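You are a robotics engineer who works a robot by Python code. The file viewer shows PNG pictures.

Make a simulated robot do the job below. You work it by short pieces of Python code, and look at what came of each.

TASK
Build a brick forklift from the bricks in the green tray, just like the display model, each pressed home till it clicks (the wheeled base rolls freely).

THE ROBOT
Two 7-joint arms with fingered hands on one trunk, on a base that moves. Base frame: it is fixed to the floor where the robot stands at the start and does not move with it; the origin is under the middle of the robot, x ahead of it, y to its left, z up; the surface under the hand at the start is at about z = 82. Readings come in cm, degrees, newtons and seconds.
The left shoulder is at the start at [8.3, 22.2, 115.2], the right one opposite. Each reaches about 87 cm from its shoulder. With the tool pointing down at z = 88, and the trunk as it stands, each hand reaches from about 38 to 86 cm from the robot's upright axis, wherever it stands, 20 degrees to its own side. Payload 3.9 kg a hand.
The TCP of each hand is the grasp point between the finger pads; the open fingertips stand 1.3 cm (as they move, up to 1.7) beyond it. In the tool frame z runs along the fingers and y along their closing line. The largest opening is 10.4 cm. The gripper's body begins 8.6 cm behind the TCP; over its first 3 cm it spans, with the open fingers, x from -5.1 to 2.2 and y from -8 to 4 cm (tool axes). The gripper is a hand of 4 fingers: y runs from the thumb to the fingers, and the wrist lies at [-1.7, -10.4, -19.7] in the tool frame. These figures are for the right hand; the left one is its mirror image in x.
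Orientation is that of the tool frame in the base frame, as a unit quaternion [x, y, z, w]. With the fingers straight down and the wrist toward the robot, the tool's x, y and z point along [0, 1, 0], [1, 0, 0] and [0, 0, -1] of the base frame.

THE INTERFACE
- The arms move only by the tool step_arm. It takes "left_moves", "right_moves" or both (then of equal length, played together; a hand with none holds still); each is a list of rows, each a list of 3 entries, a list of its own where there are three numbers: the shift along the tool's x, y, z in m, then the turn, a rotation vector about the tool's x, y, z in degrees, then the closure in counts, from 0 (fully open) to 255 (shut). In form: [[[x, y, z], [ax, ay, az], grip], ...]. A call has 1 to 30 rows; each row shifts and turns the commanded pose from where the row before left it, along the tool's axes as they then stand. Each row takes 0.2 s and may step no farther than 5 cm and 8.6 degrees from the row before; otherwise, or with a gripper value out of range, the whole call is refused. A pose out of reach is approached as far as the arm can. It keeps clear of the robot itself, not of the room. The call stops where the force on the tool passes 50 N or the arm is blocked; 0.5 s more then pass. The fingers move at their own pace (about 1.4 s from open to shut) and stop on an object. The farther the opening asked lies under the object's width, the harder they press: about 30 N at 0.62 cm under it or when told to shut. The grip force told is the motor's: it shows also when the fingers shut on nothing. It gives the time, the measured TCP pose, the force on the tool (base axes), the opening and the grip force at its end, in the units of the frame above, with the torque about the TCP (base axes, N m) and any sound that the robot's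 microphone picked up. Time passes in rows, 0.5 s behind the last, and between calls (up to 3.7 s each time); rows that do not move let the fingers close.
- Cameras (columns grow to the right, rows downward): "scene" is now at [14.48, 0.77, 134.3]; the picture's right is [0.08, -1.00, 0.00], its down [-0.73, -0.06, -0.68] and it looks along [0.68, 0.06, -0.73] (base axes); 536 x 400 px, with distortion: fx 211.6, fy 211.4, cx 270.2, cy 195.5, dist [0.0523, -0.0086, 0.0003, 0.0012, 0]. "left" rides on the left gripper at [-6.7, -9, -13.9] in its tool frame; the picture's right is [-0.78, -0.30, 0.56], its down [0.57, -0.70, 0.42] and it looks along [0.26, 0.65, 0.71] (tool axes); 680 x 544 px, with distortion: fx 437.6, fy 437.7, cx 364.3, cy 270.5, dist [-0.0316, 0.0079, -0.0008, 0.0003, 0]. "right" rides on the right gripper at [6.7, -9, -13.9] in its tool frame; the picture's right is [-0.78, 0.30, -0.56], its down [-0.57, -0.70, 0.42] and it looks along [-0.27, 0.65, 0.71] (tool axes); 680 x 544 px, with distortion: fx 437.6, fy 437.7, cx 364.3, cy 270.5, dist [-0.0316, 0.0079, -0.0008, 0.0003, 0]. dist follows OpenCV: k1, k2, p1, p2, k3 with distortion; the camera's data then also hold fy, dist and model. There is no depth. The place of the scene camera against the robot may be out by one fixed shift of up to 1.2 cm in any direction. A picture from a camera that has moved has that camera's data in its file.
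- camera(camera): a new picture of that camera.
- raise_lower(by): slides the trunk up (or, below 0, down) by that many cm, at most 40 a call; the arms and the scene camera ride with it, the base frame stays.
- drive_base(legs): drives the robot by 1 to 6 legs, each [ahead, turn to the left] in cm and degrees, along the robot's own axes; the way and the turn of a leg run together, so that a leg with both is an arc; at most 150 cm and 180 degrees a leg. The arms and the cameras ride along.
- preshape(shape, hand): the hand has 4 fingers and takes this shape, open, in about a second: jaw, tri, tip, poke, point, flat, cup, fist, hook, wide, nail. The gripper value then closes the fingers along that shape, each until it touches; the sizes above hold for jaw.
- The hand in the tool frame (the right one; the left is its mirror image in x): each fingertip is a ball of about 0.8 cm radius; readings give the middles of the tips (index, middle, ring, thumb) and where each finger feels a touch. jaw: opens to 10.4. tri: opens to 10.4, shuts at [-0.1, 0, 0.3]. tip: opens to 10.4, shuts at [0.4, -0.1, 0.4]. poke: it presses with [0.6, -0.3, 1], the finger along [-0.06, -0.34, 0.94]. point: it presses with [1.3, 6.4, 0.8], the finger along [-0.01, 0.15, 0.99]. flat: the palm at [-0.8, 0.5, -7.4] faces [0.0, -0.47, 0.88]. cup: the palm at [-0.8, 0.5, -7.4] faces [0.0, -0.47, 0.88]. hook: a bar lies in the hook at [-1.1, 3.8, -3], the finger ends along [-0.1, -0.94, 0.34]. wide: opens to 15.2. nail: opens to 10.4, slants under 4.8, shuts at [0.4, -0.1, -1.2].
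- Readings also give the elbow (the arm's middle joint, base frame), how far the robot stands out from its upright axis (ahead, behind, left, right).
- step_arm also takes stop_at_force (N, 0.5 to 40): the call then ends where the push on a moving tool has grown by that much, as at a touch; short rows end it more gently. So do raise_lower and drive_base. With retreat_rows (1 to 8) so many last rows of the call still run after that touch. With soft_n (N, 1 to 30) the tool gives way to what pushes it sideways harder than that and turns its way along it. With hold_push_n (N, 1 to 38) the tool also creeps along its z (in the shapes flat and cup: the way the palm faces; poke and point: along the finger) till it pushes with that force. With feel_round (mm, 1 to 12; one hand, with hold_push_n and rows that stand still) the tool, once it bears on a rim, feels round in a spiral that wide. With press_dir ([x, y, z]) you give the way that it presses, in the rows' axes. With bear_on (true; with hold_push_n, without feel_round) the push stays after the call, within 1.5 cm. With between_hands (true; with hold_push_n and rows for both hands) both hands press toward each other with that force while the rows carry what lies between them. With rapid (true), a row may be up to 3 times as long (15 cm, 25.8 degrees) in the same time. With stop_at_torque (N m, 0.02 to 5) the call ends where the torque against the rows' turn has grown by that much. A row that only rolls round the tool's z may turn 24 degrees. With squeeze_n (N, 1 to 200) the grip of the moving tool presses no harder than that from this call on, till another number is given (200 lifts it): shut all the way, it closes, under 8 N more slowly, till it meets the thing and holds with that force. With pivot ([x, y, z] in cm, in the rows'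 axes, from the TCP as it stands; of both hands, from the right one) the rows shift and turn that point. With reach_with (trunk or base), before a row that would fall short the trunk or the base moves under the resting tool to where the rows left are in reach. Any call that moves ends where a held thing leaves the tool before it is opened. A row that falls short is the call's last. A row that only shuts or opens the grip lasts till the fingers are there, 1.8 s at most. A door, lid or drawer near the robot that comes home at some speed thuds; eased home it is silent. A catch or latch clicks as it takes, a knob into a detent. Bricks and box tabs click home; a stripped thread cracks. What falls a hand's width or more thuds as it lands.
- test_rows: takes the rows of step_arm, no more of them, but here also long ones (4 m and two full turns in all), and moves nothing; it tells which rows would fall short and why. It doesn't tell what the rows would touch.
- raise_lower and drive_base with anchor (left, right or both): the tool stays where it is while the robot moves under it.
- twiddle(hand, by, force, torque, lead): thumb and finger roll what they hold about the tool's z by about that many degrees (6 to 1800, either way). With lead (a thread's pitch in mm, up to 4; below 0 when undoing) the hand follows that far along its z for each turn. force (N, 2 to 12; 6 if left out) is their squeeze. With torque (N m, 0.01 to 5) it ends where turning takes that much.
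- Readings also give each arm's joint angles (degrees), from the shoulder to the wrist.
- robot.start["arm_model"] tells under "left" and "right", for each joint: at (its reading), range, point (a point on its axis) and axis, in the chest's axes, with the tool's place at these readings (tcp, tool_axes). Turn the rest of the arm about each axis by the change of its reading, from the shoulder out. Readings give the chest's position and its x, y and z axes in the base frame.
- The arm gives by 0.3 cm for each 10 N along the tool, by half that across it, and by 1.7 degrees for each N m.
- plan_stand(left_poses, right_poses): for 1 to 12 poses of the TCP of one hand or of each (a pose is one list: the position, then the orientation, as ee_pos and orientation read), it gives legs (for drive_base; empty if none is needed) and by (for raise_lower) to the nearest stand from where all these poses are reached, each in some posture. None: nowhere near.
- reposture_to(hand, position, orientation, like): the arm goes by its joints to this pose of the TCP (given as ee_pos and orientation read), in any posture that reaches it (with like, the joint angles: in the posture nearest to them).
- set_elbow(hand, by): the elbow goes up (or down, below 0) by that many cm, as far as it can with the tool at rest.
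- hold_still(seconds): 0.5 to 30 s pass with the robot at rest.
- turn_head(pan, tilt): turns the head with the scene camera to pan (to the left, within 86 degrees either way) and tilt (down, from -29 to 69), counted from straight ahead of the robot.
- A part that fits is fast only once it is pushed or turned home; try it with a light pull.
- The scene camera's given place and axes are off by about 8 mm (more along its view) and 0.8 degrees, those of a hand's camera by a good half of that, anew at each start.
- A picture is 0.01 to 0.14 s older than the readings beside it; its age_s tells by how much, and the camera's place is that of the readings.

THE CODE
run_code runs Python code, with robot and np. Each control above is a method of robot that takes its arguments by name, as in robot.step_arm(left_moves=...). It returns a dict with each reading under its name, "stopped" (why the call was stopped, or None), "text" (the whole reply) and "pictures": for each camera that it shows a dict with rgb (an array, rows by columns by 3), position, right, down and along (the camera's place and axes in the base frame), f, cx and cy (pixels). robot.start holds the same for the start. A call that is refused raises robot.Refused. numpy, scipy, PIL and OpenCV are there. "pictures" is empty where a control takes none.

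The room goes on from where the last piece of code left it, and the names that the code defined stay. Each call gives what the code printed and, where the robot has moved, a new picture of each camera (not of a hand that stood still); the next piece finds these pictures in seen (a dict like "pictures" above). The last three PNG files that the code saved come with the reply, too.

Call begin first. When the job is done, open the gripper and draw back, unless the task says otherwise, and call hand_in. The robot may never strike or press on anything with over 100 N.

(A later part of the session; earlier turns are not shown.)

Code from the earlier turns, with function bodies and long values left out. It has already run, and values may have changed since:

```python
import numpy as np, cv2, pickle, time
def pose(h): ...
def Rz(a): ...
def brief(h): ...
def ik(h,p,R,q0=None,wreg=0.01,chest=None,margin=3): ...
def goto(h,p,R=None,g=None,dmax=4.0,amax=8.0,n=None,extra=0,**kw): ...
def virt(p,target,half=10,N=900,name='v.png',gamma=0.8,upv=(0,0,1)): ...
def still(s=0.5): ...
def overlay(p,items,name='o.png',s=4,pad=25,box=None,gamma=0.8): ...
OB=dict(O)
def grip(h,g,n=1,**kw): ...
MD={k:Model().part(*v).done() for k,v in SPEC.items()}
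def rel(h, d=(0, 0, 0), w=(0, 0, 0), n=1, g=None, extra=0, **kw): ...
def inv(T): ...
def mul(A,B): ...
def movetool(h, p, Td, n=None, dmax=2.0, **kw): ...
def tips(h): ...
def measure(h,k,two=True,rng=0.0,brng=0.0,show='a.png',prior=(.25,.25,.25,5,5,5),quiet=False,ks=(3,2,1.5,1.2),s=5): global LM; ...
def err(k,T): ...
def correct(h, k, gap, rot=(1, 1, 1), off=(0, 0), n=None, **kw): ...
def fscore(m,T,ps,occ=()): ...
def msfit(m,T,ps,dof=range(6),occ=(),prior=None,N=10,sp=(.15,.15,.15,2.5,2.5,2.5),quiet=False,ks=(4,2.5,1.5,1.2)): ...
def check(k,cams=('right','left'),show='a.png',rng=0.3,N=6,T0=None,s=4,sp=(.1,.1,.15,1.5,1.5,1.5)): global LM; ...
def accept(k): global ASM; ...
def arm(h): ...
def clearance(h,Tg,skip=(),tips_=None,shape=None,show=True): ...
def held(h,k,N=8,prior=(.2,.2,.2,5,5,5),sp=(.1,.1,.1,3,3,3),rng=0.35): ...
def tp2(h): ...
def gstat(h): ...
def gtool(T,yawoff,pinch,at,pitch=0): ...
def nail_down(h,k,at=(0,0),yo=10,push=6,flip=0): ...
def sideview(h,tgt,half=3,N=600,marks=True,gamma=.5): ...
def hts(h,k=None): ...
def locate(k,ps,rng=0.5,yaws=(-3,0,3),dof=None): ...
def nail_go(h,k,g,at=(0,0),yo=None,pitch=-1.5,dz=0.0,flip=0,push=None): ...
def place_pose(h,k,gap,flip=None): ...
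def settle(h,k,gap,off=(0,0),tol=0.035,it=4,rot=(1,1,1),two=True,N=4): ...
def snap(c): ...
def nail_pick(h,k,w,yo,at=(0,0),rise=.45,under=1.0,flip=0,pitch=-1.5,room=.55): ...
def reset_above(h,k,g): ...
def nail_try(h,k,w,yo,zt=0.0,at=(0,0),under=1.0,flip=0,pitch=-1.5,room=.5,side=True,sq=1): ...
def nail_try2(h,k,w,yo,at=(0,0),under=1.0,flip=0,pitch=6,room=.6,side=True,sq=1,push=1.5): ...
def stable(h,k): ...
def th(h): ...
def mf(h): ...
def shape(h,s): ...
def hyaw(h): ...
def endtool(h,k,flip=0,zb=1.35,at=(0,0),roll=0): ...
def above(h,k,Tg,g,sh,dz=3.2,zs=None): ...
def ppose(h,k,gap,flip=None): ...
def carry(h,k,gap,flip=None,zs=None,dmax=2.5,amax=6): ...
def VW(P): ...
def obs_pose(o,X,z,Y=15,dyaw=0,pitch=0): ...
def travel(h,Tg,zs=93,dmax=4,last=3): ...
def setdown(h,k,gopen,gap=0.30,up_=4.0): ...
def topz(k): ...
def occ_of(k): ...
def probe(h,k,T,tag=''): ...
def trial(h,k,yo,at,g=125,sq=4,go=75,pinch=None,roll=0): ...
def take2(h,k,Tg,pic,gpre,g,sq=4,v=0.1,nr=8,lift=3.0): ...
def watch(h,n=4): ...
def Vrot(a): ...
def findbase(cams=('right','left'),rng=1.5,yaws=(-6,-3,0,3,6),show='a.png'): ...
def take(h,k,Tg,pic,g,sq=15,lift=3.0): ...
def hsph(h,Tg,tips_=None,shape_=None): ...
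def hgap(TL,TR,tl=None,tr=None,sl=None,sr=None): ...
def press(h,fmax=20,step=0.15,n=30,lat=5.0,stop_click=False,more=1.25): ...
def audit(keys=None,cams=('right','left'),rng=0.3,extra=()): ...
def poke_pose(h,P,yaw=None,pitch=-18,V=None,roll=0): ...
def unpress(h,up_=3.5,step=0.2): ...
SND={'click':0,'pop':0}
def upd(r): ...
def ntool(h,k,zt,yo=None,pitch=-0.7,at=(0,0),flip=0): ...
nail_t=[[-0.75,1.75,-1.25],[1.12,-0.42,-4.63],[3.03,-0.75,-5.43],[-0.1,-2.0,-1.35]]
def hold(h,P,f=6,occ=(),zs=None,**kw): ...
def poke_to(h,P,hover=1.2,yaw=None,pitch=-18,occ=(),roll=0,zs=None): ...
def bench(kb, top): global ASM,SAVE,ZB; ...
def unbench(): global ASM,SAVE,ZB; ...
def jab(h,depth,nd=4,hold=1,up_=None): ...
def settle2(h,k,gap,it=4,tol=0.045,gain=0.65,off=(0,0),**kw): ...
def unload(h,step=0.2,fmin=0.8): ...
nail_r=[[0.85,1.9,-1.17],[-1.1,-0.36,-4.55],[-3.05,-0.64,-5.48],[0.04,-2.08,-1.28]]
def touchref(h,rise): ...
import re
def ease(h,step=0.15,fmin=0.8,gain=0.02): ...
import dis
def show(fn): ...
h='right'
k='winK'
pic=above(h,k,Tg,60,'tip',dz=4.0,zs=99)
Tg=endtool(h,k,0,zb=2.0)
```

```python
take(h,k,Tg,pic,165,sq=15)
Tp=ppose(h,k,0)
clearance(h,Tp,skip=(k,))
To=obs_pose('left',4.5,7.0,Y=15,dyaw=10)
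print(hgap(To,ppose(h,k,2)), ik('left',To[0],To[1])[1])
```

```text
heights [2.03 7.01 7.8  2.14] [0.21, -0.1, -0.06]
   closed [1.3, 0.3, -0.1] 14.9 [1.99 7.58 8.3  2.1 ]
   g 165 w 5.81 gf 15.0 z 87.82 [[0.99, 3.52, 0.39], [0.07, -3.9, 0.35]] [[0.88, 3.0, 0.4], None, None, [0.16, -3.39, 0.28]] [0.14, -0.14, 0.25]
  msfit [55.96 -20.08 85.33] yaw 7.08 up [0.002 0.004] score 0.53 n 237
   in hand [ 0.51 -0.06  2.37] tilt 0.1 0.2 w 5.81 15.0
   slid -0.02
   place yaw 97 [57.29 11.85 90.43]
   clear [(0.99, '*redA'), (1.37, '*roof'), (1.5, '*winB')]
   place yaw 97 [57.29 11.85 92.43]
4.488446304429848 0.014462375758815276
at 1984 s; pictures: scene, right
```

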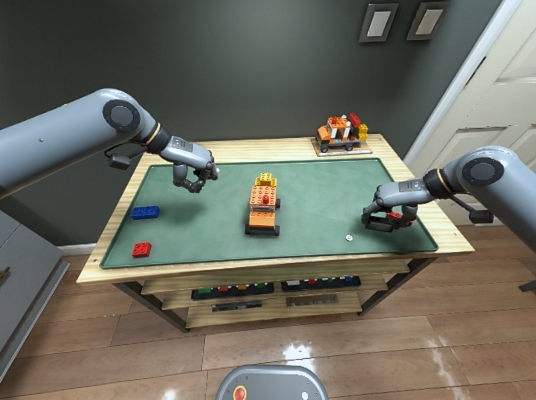

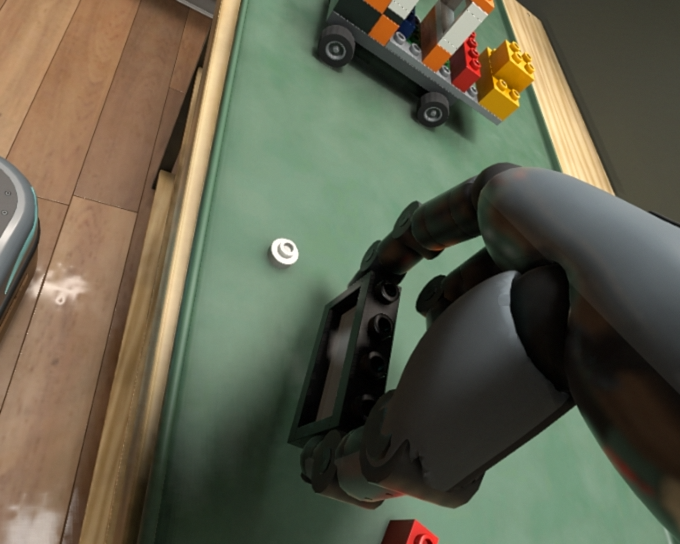

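```python
travel('left',To,zs=94.5)
carry(h,k,2.0,zs=98)
measure(h,k,rng=0.3,brng=0.3)
```

```text
place yaw 97 [57.29 11.85 92.43]
   g 165 w 5.82 gf 15.3 z 92.42 [[0.99, 3.52, 0.39], [-0.02, -3.78, 0.27]] [[1.02, 2.98, 0.35], None, None, [0.12, -3.28, 0.32]] [-0.16, -0.24, -0.04]
  veh right [51.38 10.19 85.54] yaw 15.17 up [0.000 0.000] score 0.62 n 1563
  veh left [51.45 10.18 85.50] yaw 15.26 up [0.000 0.000] score 0.66 n 2455
  msfit [5.79 0.01 4.50] yaw 0.01 up [-0.006 0.005] score 0.48 n 466
  winK err xyz [0.19 0.01 1.94] rot [-0.3 -0.3 0.0] hand [ 0.51 -0.1   2.33]
at 1993 s; pictures: scene, right, left, a.png
```

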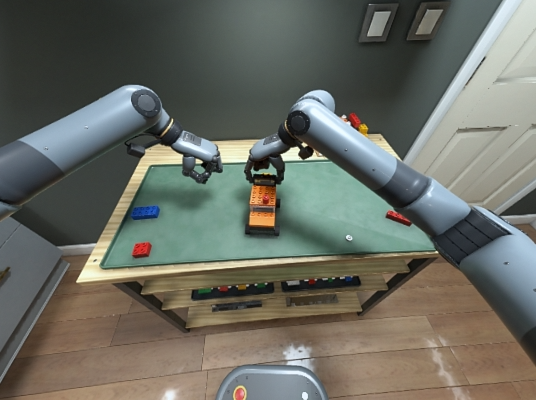

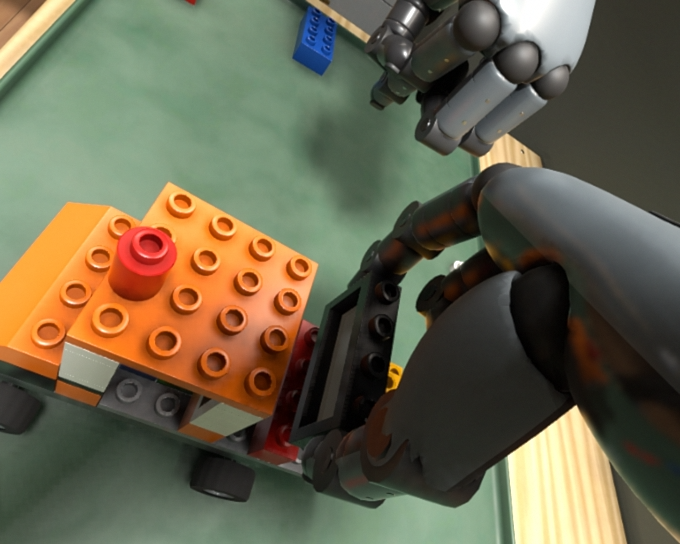

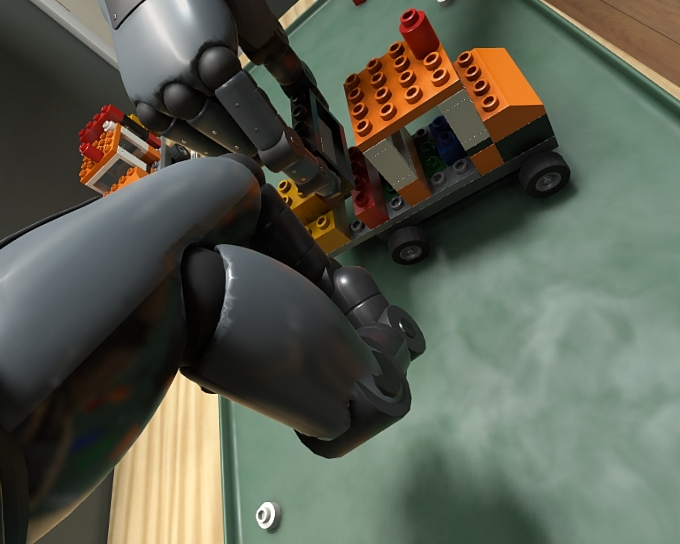

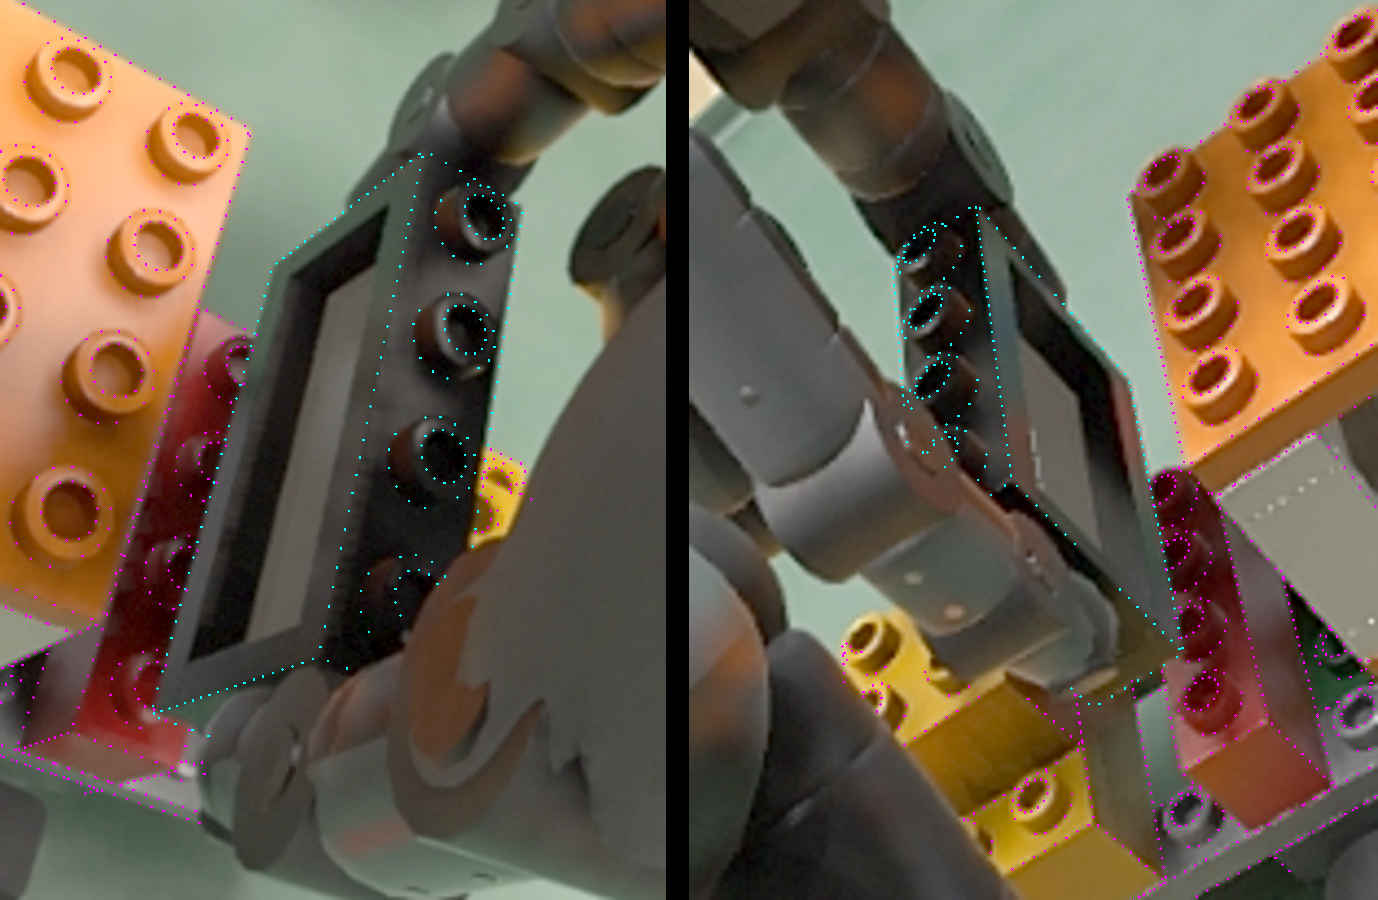

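```python
correct(h,k,0.9); still(0.5); measure(h,k,quiet=True,N=8)
correct(h,k,0.55); still(0.5); measure(h,k,quiet=True,N=8)
for i in range(4):
    E=LM['E']
    if np.abs(E[0][:2]).max()<0.05 and abs(E[0][2]-0.5)<0.1 and np.abs(E[1]).max()<1.2: break
    correct(h,k,0.5,rot=(0.7,0.7,0.7)); still(0.5); measure(h,k,quiet=True,N=8)
for P in ((-1.6,1.6,7.1),):
  for yw in (-80,-60,-40,-20):
    for pt in (-18,-28):
        TL=poke_pose('left',P,yaw=yw,pitch=pt)
        print(yw,pt,'gap %.1f'%hgap(TL,pose('right')),'ik %.2f'%ik('left',TL[0],TL[1])[1],end=' '); clearance('left',TL,skip=('roof',k))
```

```text
winK err xyz [0.03 0.05 0.89] rot [0.4 -0.3 -0.0] hand [ 0.51 -0.08  2.33]
  winK err xyz [0.01 0.03 0.59] rot [-0.1 0.2 -0.0] hand [ 0.51 -0.08  2.33]
-80 -18 gap 0.2 ik 0.02    clear [(0.1, '*redround'), (0.46, '*winA'), (2.61, '*winB')]
-80 -28 gap 1.1 ik 0.02    clear [(0.31, '*redround'), (0.46, '*winA'), (2.61, '*winB')]
-60 -18 gap 0.5 ik 0.06    clear [(0.15, '*redround'), (0.46, '*winA'), (2.61, '*winB')]
-60 -28 gap 0.6 ik 0.06    clear [(0.32, '*redround'), (0.46, '*winA'), (2.61, '*winB')]
-40 -18 gap 0.1 ik 0.07    clear [(0.26, '*redround'), (0.46, '*winA'), (2.61, '*winB')]
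-40 -28 gap 0.5 ik 0.08    clear [(0.37, '*redround'), (0.46, '*winA'), (2.61, '*winB')]
-20 -18 gap 0.2 ik 0.08    clear [(0.41, '*redround'), (0.46, '*winA'), (2.59, '*winB')]
-20 -28 gap 0.7 ik 0.10    clear [(0.44, '*redround'), (0.46, '*winA'), (2.61, '*winB')]
at 1996 s; pictures: scene, right, a.png
```

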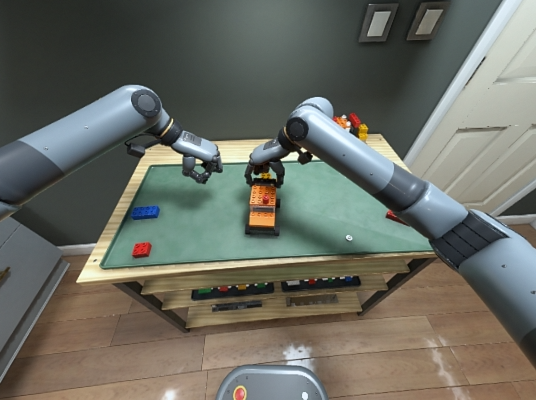

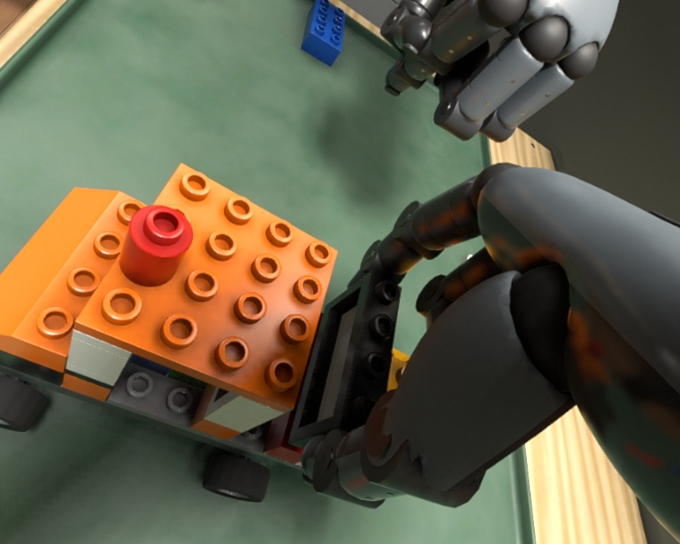

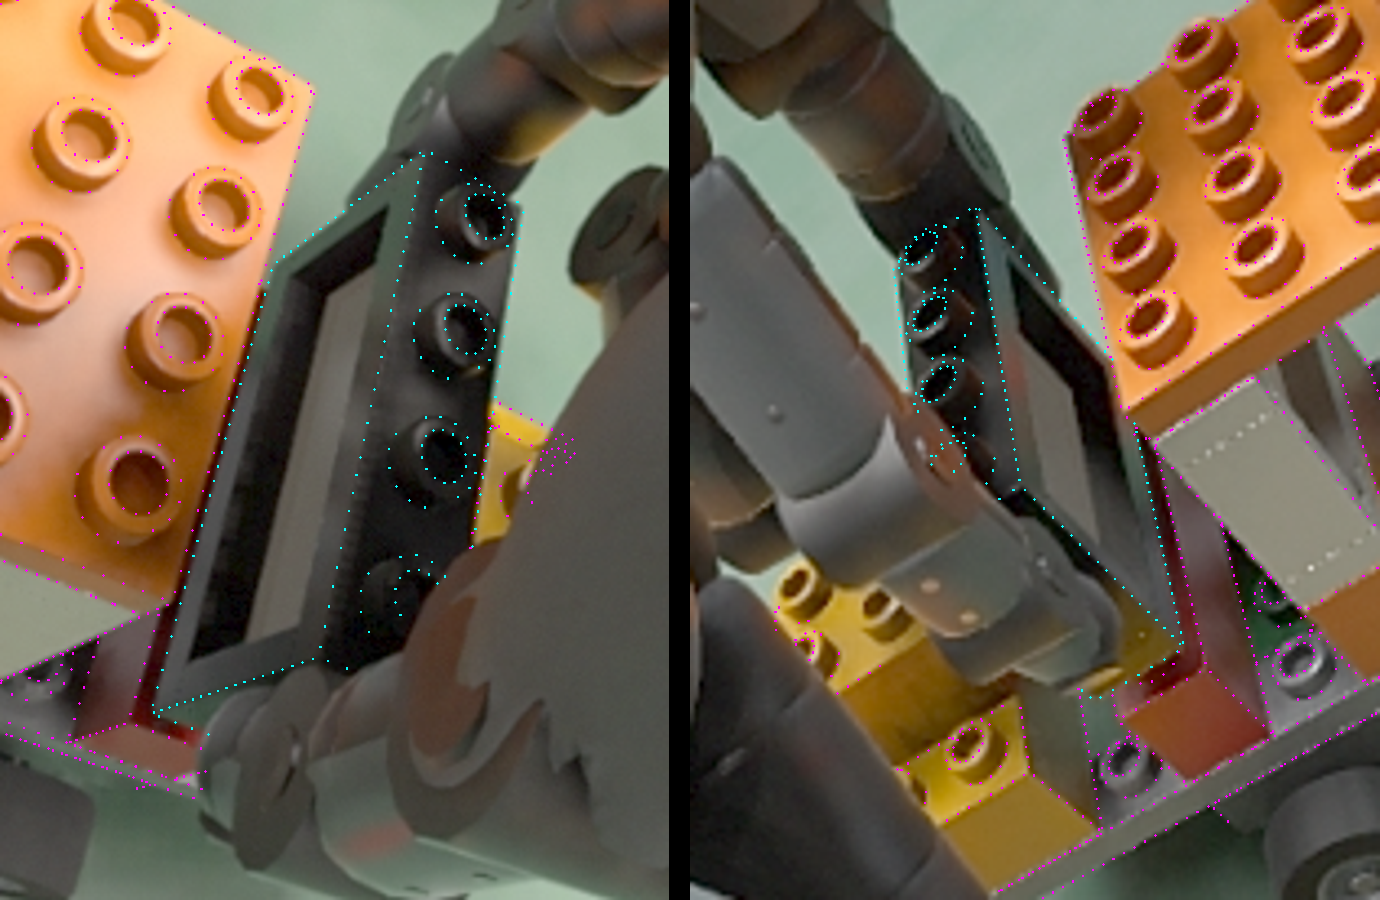

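```python
show(poke_pose)
for P in ((-1.6,1.6,7.1),(-2.4,2.4,7.43)):
  for yw in (-80,-60,-40):
    for pt,ro in ((-25,-20),(-25,20),(-25,0)):
        TL=poke_pose('left',P,yaw=yw,pitch=pt,roll=ro)
        print(P,yw,pt,ro,'gap %.1f'%hgap(TL,pose('right')),'ik %.2f'%ik('left',TL[0],TL[1])[1],end=' '); clearance('left',TL,skip=('roof',k))
```

```text
poke_pose V COPY TO_BOOL POP_JUMP_IF_TRUE:to L1 OB 'base' BINARY_SUBSCR STORE_FAST:V yaw POP_JUMP_IF_NOT_NONE:to L3 h 'right' bool(==) POP_JUMP_IF_FALSE:to L2 80 JUMP_FORWARD:to L4 -80 JUMP_FORWARD:to L4 yaw STORE_FAST:yaw V 1 BINARY_SUBSCR RV + NULL 0 roll 0 BUILD_LIST CALL @ Rdown + NULL yaw CALL @ RV + NULL pitch 0 0 BUILD_LIST CALL @ STORE_FAST:R V 0 BINARY_SUBSCR V 1 BINARY_SUBSCR np asarray + NULL|self P float CALL @ + BUILD_LIST (0, 0, 0.8) LIST_EXTEND + R np array + NULL|self ST h '_fingertips' + BINARY_SUBSCR 0 BINARY_SUBSCR CALL @ - R BUILD_TUPLE RETURN_VALUE
(-1.6, 1.6, 7.1) -80 -25 -20 gap 2.6 ik 0.03    clear [(0.24, '*redround'), (0.46, '*winA'), (2.61, '*winB')]
(-1.6, 1.6, 7.1) -80 -25 20 gap -1.9 ik 0.01    clear [(0.31, '*redround'), (0.46, '*winA'), (2.32, '*winB')]
(-1.6, 1.6, 7.1) -80 -25 0 gap 0.8 ik 0.02    clear [(0.24, '*redround'), (0.46, '*winA'), (2.61, '*winB')]
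(-1.6, 1.6, 7.1) -60 -25 -20 gap 2.3 ik 0.07    clear [(0.26, '*redround'), (0.46, '*winA'), (2.61, '*winB')]
(-1.6, 1.6, 7.1) -60 -25 20 gap -1.8 ik 0.04    clear [(0.36, '*redround'), (0.46, '*winA'), (2.4, '*winB')]
(-1.6, 1.6, 7.1) -60 -25 0 gap 0.5 ik 0.06    clear [(0.27, '*redround'), (0.46, '*winA'), (2.61, '*winB')]
(-1.6, 1.6, 7.1) -40 -25 -20 gap 1.7 ik 0.09    clear [(0.32, '*redround'), (0.46, '*winA'), (2.61, '*winB')]
(-1.6, 1.6, 7.1) -40 -25 20 gap -1.2 ik 0.07    clear [(0.45, '*redround'), (0.46, '*winA'), (2.47, '*winB')]
(-1.6, 1.6, 7.1) -40 -25 0 gap 0.4 ik 0.08    clear [(0.33, '*redround'), (0.46, '*winA'), (2.61, '*winB')]
(-2.4, 2.4, 7.43) -80 -25 -20 gap 3.5 ik 0.03    clear [(0.79, '*winA'), (1.06, '*redround'), (3.43, '*slope')]
(-2.4, 2.4, 7.43) -80 -25 20 gap -1.5 ik 0.01    clear [(0.79, '*winA'), (1.06, '*redround'), (2.65, '*winB')]
(-2.4, 2.4, 7.43) -80 -25 0 gap 1.6 ik 0.02    clear [(0.79, '*winA'), (1.07, '*redround'), (3.43, '*slope')]
(-2.4, 2.4, 7.43) -60 -25 -20 gap 2.7 ik 0.07    clear [(0.79, '*winA'), (1.08, '*redround'), (3.43, '*slope')]
(-2.4, 2.4, 7.43) -60 -25 20 gap -1.1 ik 0.04    clear [(0.79, '*winA'), (1.07, '*redround'), (2.76, '*winB')]
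(-2.4, 2.4, 7.43) -60 -25 0 gap 1.1 ik 0.06    clear [(0.79, '*winA'), (1.09, '*redround'), (3.43, '*slope')]
(-2.4, 2.4, 7.43) -40 -25 -20 gap 2.4 ik 0.09    clear [(0.79, '*winA'), (1.14, '*redround'), (3.43, '*slope')]
(-2.4, 2.4, 7.43) -40 -25 20 gap -0.3 ik 0.07    clear [(0.79, '*winA'), (1.12, '*redround'), (3.07, '*winB')]
(-2.4, 2.4, 7.43) -40 -25 0 gap 0.8 ik 0.08    clear [(0.79, '*winA'), (1.14, '*redround'), (3.43, '*slope')]
at 1996 s; pictures: none, as the robot has not moved
```

```python
press(h,fmax=2.5,step=0.08,n=10)
measure(h,k,quiet=True,N=10,show=None)
E=LM['E']
assert np.abs(E[0][:2]).max()<0.1 and E[0][2]<0.45
shape('left','jaw'); shape('left','poke')
TL=poke_pose('left',(-3.0,13,10.5),yaw=-80,pitch=-25,roll=-15)
goto('left',TL[0],TL[1],dmax=2.5,amax=6); still(0.5)
for Y in (10,7,4,2.2):
    TL=poke_pose('left',(-2.3,Y,10),yaw=-80,pitch=-25,roll=-15); print(Y,round(hgap(TL,pose('right')),1),end='; ')
tips('left')
```

```text
press 91.03:-0.0 90.96:0.2 90.82:0.4 90.68:1.8 90.65:2.1 90.63:4.0
  winK err xyz [0.02 0.00 0.33] rot [-0.2 0.7 -0.1] hand [ 0.52 -0.08  2.26]
10 5.6; 7 3.6; 4 2.7; 2.2 2.7;    tips [[-0.68, -0.01, 0.3], [1.08, -0.43, -4.48], [3.02, -0.73, -5.48], [-0.68, -0.4, -4.01]]
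at 2005 s; pictures: scene, right, left
```

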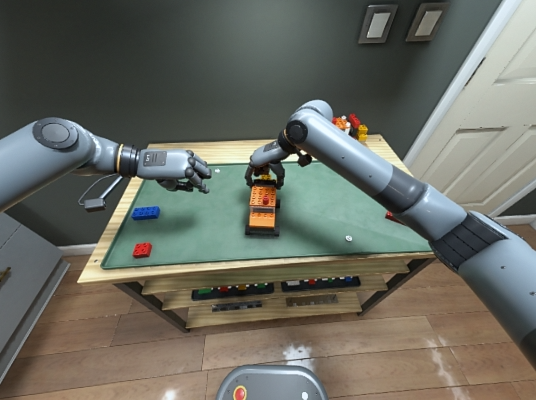

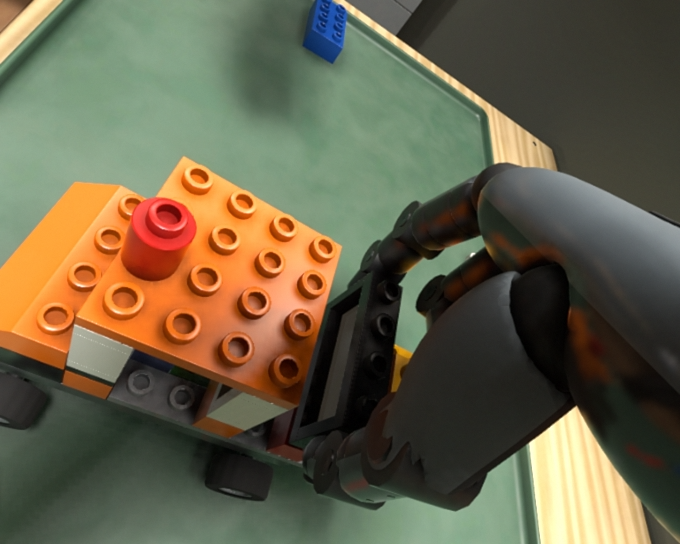

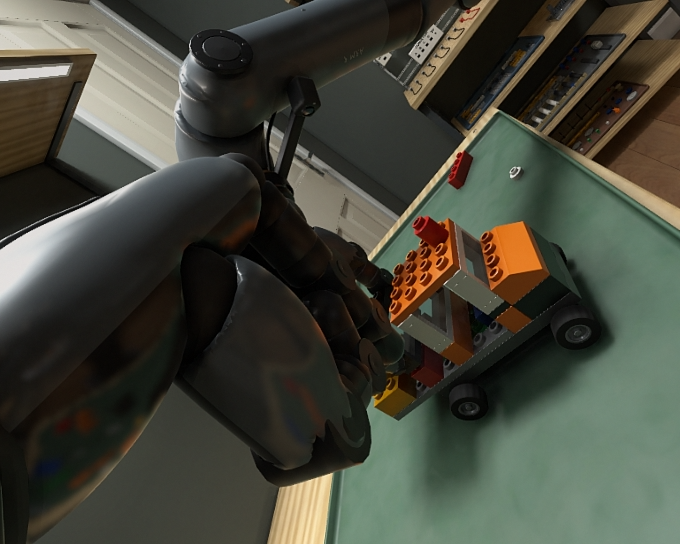

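```python
TL=poke_pose('left',(-2.3,2.2,10.0),yaw=-80,pitch=-25,roll=-15)
goto('left',TL[0],TL[1],dmax=1.5,amax=6)
poke_to('left',(-2.3,2.2,7.43),hover=1.0,yaw=-80,pitch=-25,roll=-15,zs=pose('left')[0][2])
press('left',fmax=3.5,step=0.08,n=10,lat=2.0)
still(0.5); brief('left'); brief('right')
measure(h,k,two=False,quiet=True,N=10)
```

```text
tip at [-2.2   2.13  7.51] F [0.09, -0.01, 0.56]
   press 94.05:1.4 94.01:1.8 94.04:3.9
left t 2014.4 p [49.18 11.75 94.04] yaw -72.1 z [0.406, -0.322, -0.856] F [0.3, -0.3, 3.1] M [-0.01, 0.05, -0.01] w 0.01 gf 0.0 stop None
right t 2014.4 p [57.34 11.71 90.53] yaw 97.0 z [-0.004, -0.004, -1.0] F [-0.4, 0.9, 2.7] M [-0.01, -0.03, 0.0] w 5.69 gf 15.1 stop None
  winK err xyz [0.01 -0.02 0.34] rot [-0.5 1.1 -0.3] hand [ 0.54 -0.11  2.24]
at 2014 s; pictures: scene, left, a.png
```

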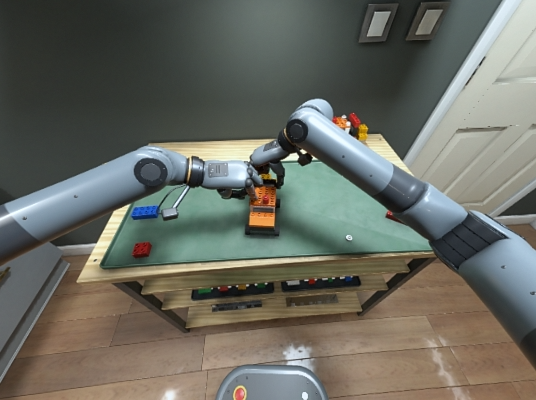

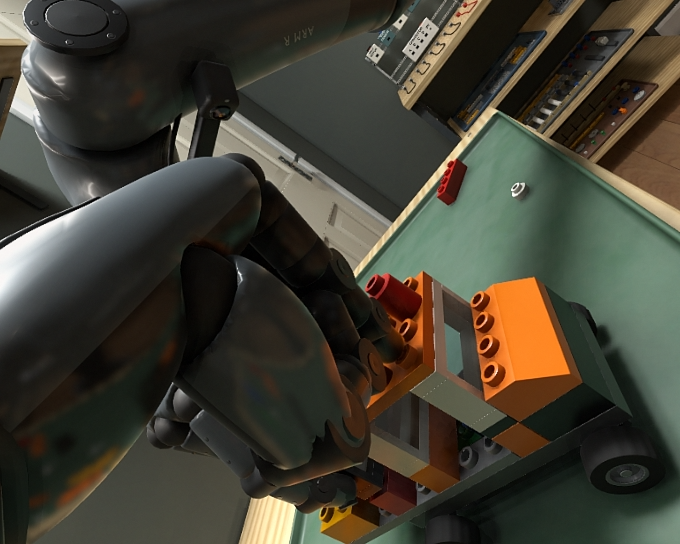

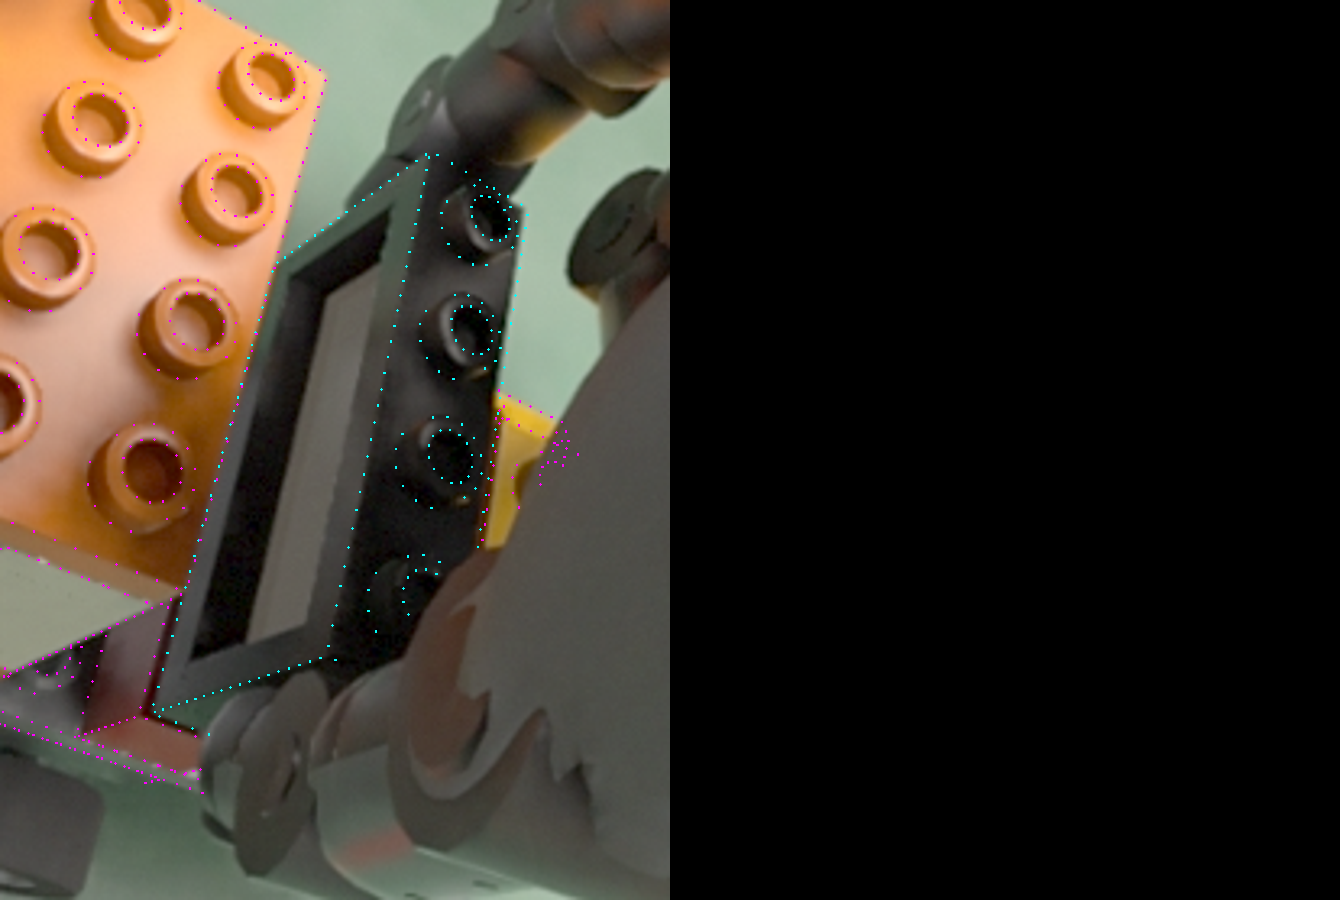

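```python
press(h,fmax=7.5,step=0.1,n=8,stop_click=True)
measure(h,k,two=False,quiet=True,N=10,show=None); brief('left')
E=LM['E']
if np.abs(E[0][:2]).max()<0.12 and np.abs(E[1]).max()<3.5:
    press(h,fmax=14,step=0.1,n=16,stop_click=True)
    gstat(h); brief('left')
    measure(h,k,two=False,quiet=True,N=10)
print(SND,OB['base'][0])
```

```text
press 90.51:4.0 90.50:5.6 90.58:7.3 90.56:8.9(0.3,-1.6)
  winK err xyz [0.04 0.01 0.26] rot [-0.6 2.8 -0.3] hand [ 0.55 -0.1   2.24]
left t 2017.5 p [49.12 11.93 93.92] yaw -72.3 z [0.405, -0.321, -0.856] F [-0.5, 2.2, 2.2] M [-0.02, 0.03, -0.07] w 0.01 gf 0.1 stop None
   >> ['heard: click']
   press 90.54:9.1 90.66:10.8(-0.0,-1.9) 90.35:9.8 90.33:10.8(-0.3,-2.0) 90.30:11.8 90.30:12.2 90.37:14.0(-1.6,-0.9) 90.34:15.2(-1.8,-1.3) CLICK
   g 165 w 5.67 gf 15.1 z 90.34 [[0.99, 3.52, 0.39], [0.01, -3.81, 0.21]] [[0.95, 2.99, 0.39], None, None, [0.02, -3.35, 0.19]] [-1.75, -1.27, 15.25]
left t 2023.3 p [49.18 11.88 94.09] yaw -72.1 z [0.407, -0.319, -0.856] F [0.7, 2.0, 2.3] M [-0.01, 0.02, -0.03] w 0.01 gf 0.1 stop None
  winK err xyz [-0.00 0.00 -0.04] rot [-0.5 1.5 -0.3] hand [ 0.53 -0.09  2.19]
{'click': 19, 'pop': 2} [51.31 10.05 85.5 ]
at 2023 s; pictures: scene, right, a.png
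```

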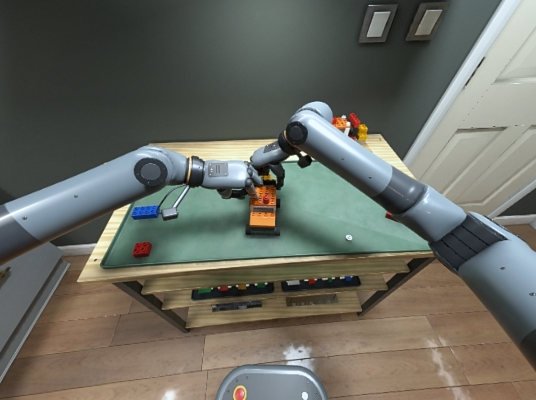

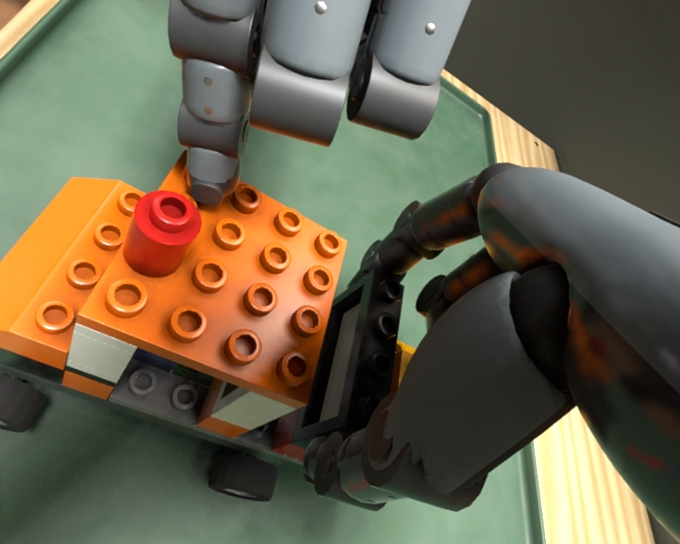

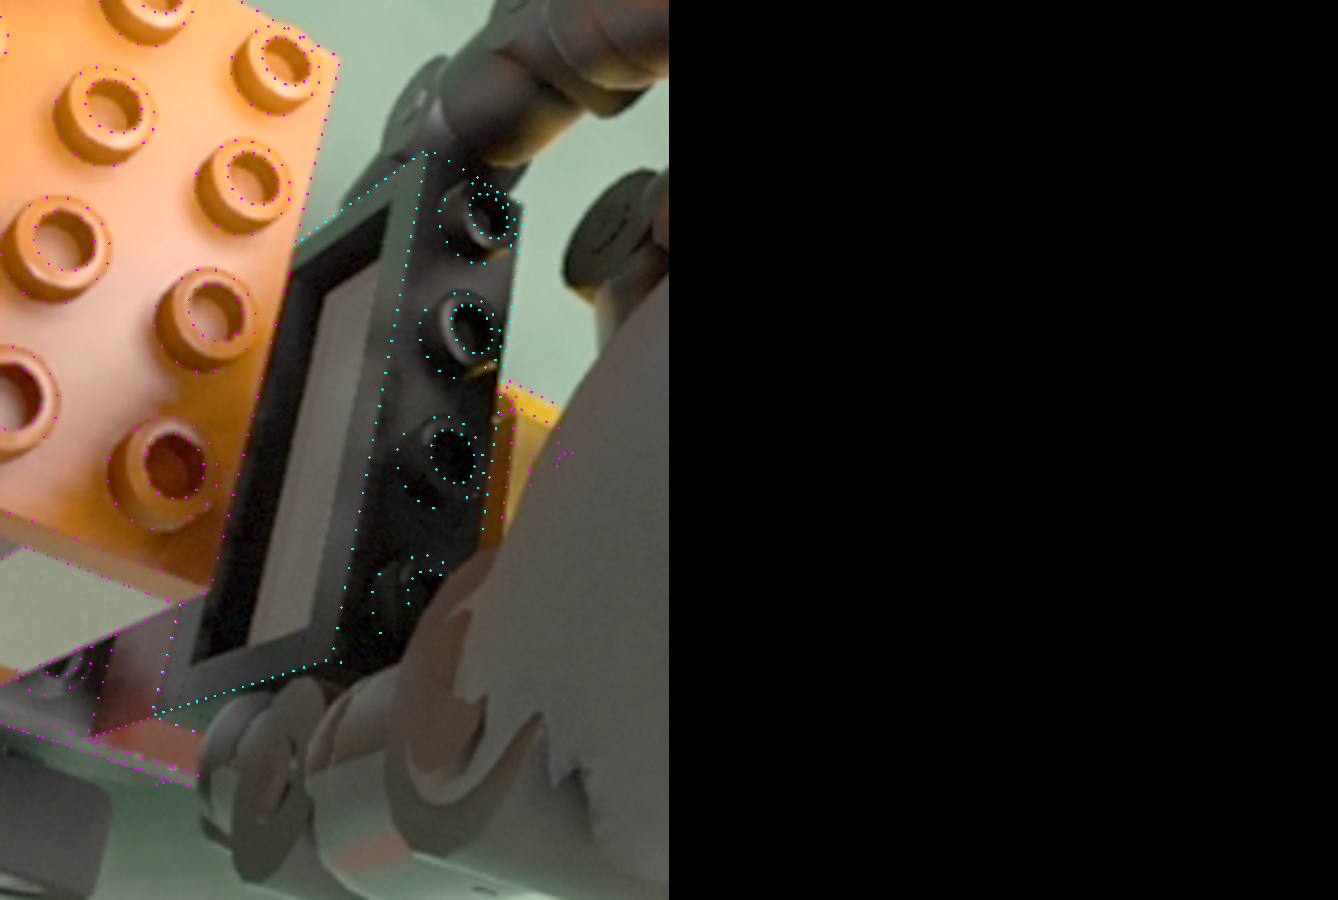

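```python
press(h,fmax=16.5,step=0.08,n=2)
ease(h)
grip(h,125,n=3); grip(h,65,n=4); gstat(h)
still(0.5); ease('left',step=0.1)
rel('left',(0,0,2.5),n=4)
TL=poke_pose('left',(-3.0,13,10.5),yaw=-80,pitch=-25,roll=-15)
goto('left',TL[0],TL[1],dmax=2,amax=6)
rel(h,(0,0,7),n=6)
To=obs_pose('left',3.5,8.5,Y=15,dyaw=12); print(hgap(To,pose('right')))
goto('left',To[0],To[1],dmax=2.5,amax=6); still(0.5)
accept('winK')
audit(['winK','redA','roof','winB','yellow22','yellow24'])
print(SND)
```

```text
press 90.28:16.8
   ease 13.8(-0.3,-0.8) 12.5(-0.3,-0.1) 9.1(-0.2,-0.0) 7.4(-0.9,0.7) 5.3(-0.1,0.4) 2.8(-0.6,1.1) 0.6(-0.4,1.6)
   g 65 w 7.68 gf 0.1 z 90.43 [[1.13, 4.59, 0.44], [-0.01, -4.79, 0.25]] None [-0.16, 0.38, 0.38]
   ease 1.7(-0.2,0.1) 0.3(-0.2,-0.3)
3.4820353574764646
done: ['blue12', 'forkC', 'orangeR', 'black24', 'slope', 'green', 'forkL', 'orangeL', 'redA', 'yellow24', 'yellow22', 'black14', 'winA', 'winB', 'roof', 'redround', 'winK']
  veh right [51.25 9.97 85.50] yaw 15.57 up [0.000 0.000] score 0.62 n 2066
  veh left [51.32 9.95 85.59] yaw 15.75 up [0.000 0.000] score 0.66 n 2334
  winK      [ 0.   -0.03  0.  ] [-0.4  0.  -0.3] score 0.50 n 547
  redA      [-0.03  0.03  0.08] [0.3 0.2 0.4] score 0.52 n 174
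  roof      [-0.01 -0.    0.01] [-0.1  0.  -0. ] score 0.75 n 1139
  winB      [-0.01  0.01  0.05] [0.1 0.1 0.1] score 0.78 n 131
  yellow22  [ 0.02 -0.01 -0.  ] [-0.   0.3  0. ] score 0.68 n 319
  yellow24  [ 0.01 -0.02  0.01] [-0.3  0.2 -0.1] score 0.70 n 189
{'click': 19, 'pop': 2}
at 2041 s; pictures: scene, right, left
```

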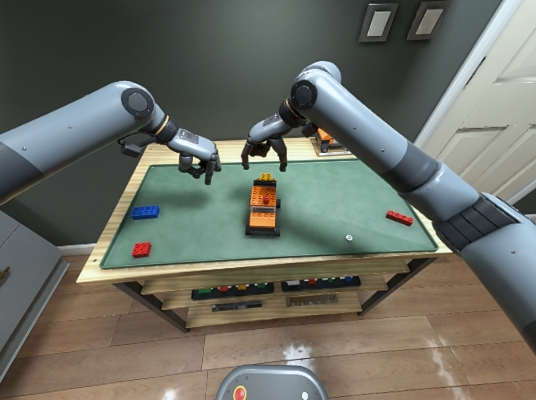

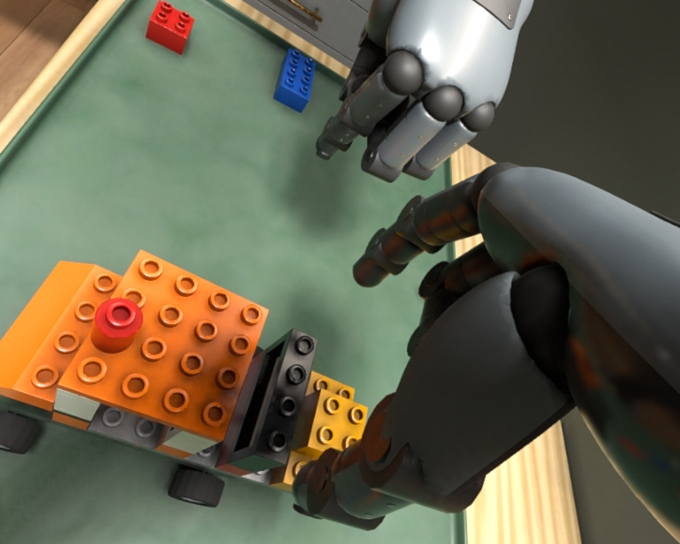

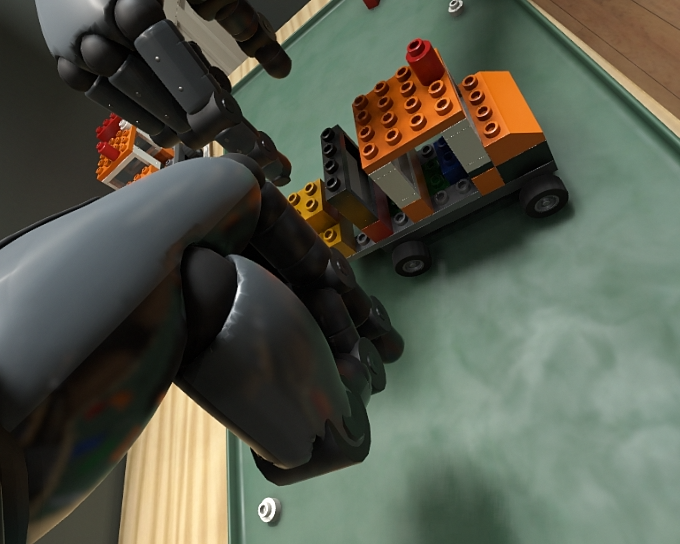

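```python
h='right';k='whiteR'
for yw in (90,100,110):
    OB[k]=(OB[k][0],Rz(yw))
    Tg=ntool(h,k,0,yo=-8,pitch=-1.2)
    print(yw,'ik %.2f'%ik(h,Tg[0],Tg[1])[1],end=' '); clearance(h,Tg,skip=(k,),tips_=nail_r,shape='nail')
OB[k]=(OB[k][0],Rz(105))
Tg=ntool(h,k,0,yo=-8,pitch=-1.2)
pic=above(h,k,Tg,195,'nail',dz=2.6,zs=99)
OB[k]=(OB[k][0],Rz(105))
tips(h)
virt(pic,OB[k][0]+[0,0,0.4],half=2.0,N=700,name='b.png')
```

```text
90 ik 0.04    clear [(0.7, 'rim'), (10.65, 'redB'), (12.75, 'base')]
100 ik 0.04    clear [(1.37, 'rim'), (10.07, 'redB'), (12.54, 'base')]
110 ik 0.03    clear [(2.07, 'rim'), (9.59, 'redB'), (12.48, 'base')]
   whiteR [52.22 -13.84 82.29] yaw 105.00 up [0.000 0.000] score 0.57 n 62
right t 2048.4 p [ 52.63 -13.63  84.88] yaw 97.2 z [-0.003, 0.022, -1.0] F [-0.1, -1.4, -1.1] M [-0.02, 0.0, 0.0] w 2.43 gf 0.1 stop None
   tips [[0.95, 1.93, -1.2], [-1.07, -0.32, -4.56], [-3.01, -0.67, -5.35], [0.16, -2.07, -1.3]]
at 2048 s; pictures: scene, right, a.png, b.png
```

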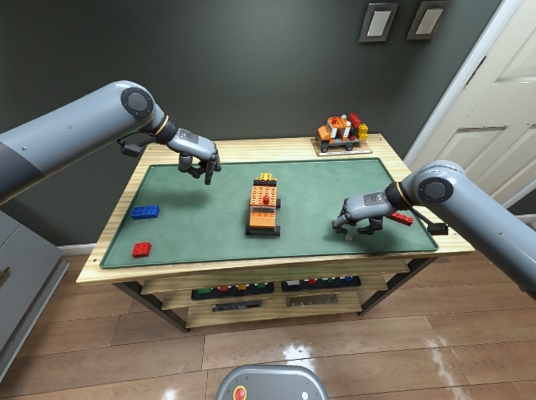

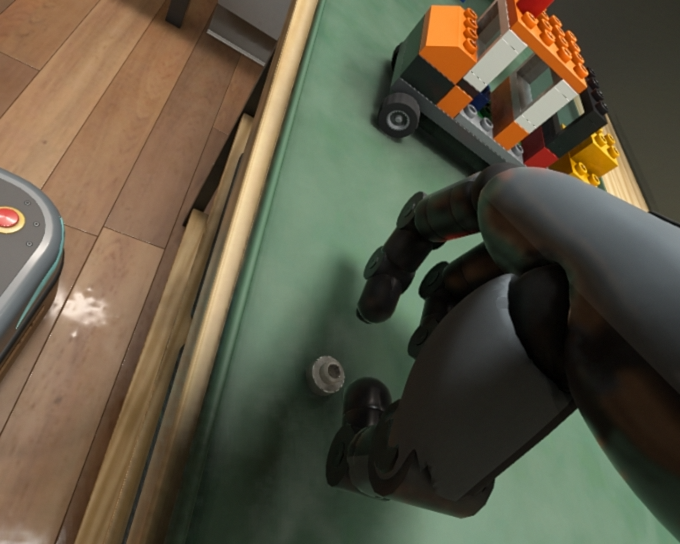

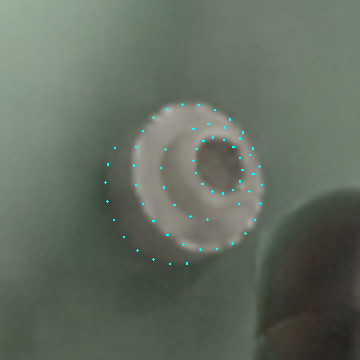

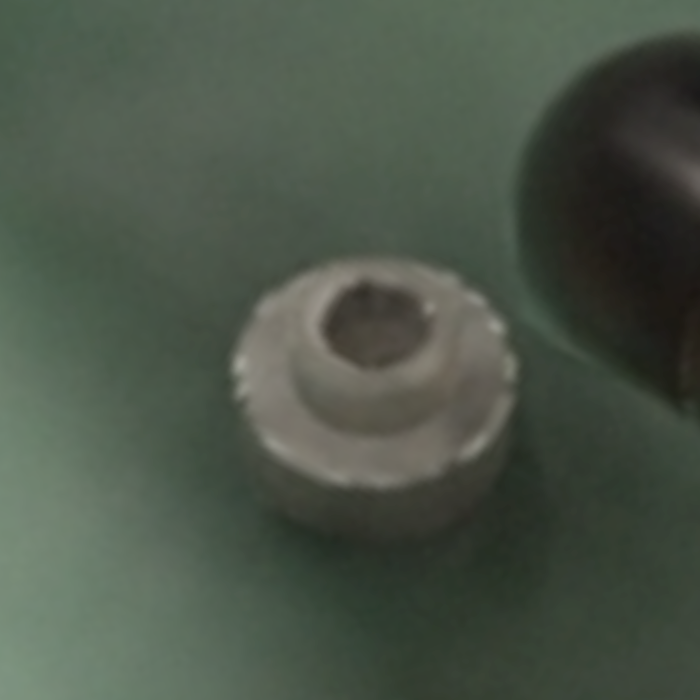

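```python
Tg=ntool(h,k,0.8,yo=-8,pitch=-1.2)
movetool(h,pic,Tg,dmax=0.8); still(0.5)
pic=snap(h); 
try: locate(k,[pic],rng=0.3)
except Exception as e: print(e)
OB[k]=(OB[k][0],Rz(105))
Tg=ntool(h,k,0.15,yo=-8,pitch=-1.2)
movetool(h,pic,Tg,dmax=0.4); still(0.5)
touchref(h,0.36)
print('part in tool',mul(inv(pose(h)),OB[k])[0]); tips(h)
```

```text
whiteR [52.31 -13.85 82.29] yaw 105.00 up [0.000 0.000] score 0.55 n 59
   >> ["stopped in row 12 (right hand): the force on the tool changed by as much as was asked; the commanded pose now lies on the row's line, as far along as the tool got"]
   touch tcp -0.30 F 0.7 [0.93 4.25 5.04 1.18]
   now tcp 0.09 [1.32 4.64 5.43 1.57]
part in tool [ 0.4  -0.16  0.09]
   tips [[0.95, 1.93, -1.2], [-1.07, -0.32, -4.56], [-3.01, -0.67, -5.35], [0.13, -2.11, -1.51]]
at 2056 s; pictures: scene, right
```

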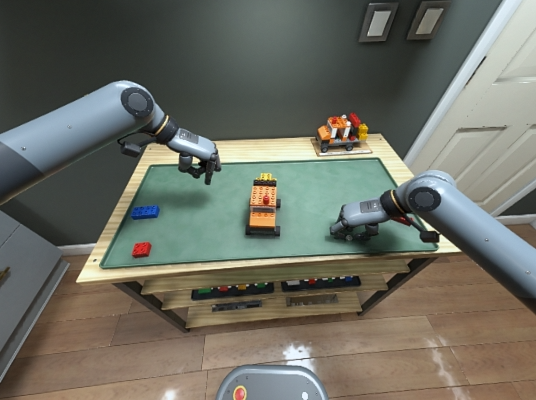

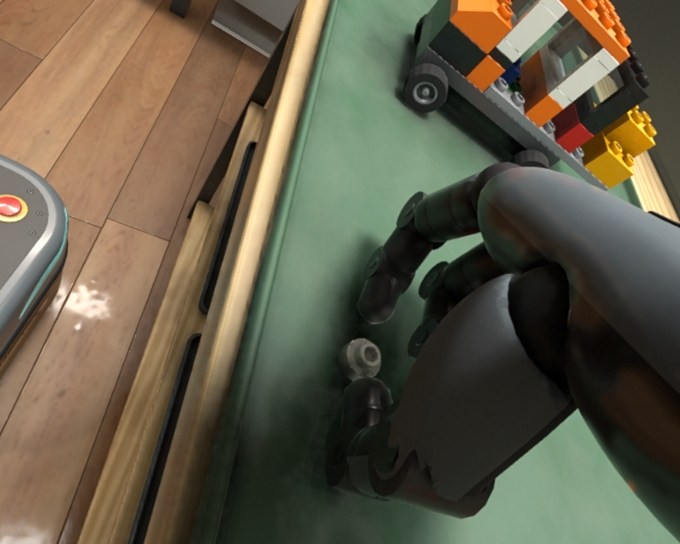

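```python
pic=snap(h)
T=msfit(MD[k],OB[k],[pic],dof=(0,1),N=8)
Pt=mul(inv(pic['tool']),T)[0]; print('in tool',Pt)
d=np.array([Pt[0]-0.52,Pt[1]+0.1,0])
if np.hypot(*d[:2])>0.06:
    dw=pic['tool'][1]@d; rel(h,(dw[0],dw[1],0),extra=2); still(0.5)
    pic=snap(h); T=msfit(MD[k],T,[pic],dof=(0,1),N=8); print('in tool',mul(inv(pic['tool']),T)[0])
overlay(pic,[(MD[k],T)],'a.png',s=8,pad=45,gamma=0.6)
print(th(h))
```

```text
msfit [52.33 -13.74 82.29] yaw 105.00 up [0.000 0.000] score 0.54 n 59
in tool [ 0.32 -0.08  0.08]
  msfit [52.29 -13.80 82.29] yaw 105.00 up [0.000 0.000] score 0.51 n 62
in tool [ 0.62 -0.14 -0.01]
[1.15 4.48 5.26 1.4 ]
at 2057 s; pictures: scene, a.png
```

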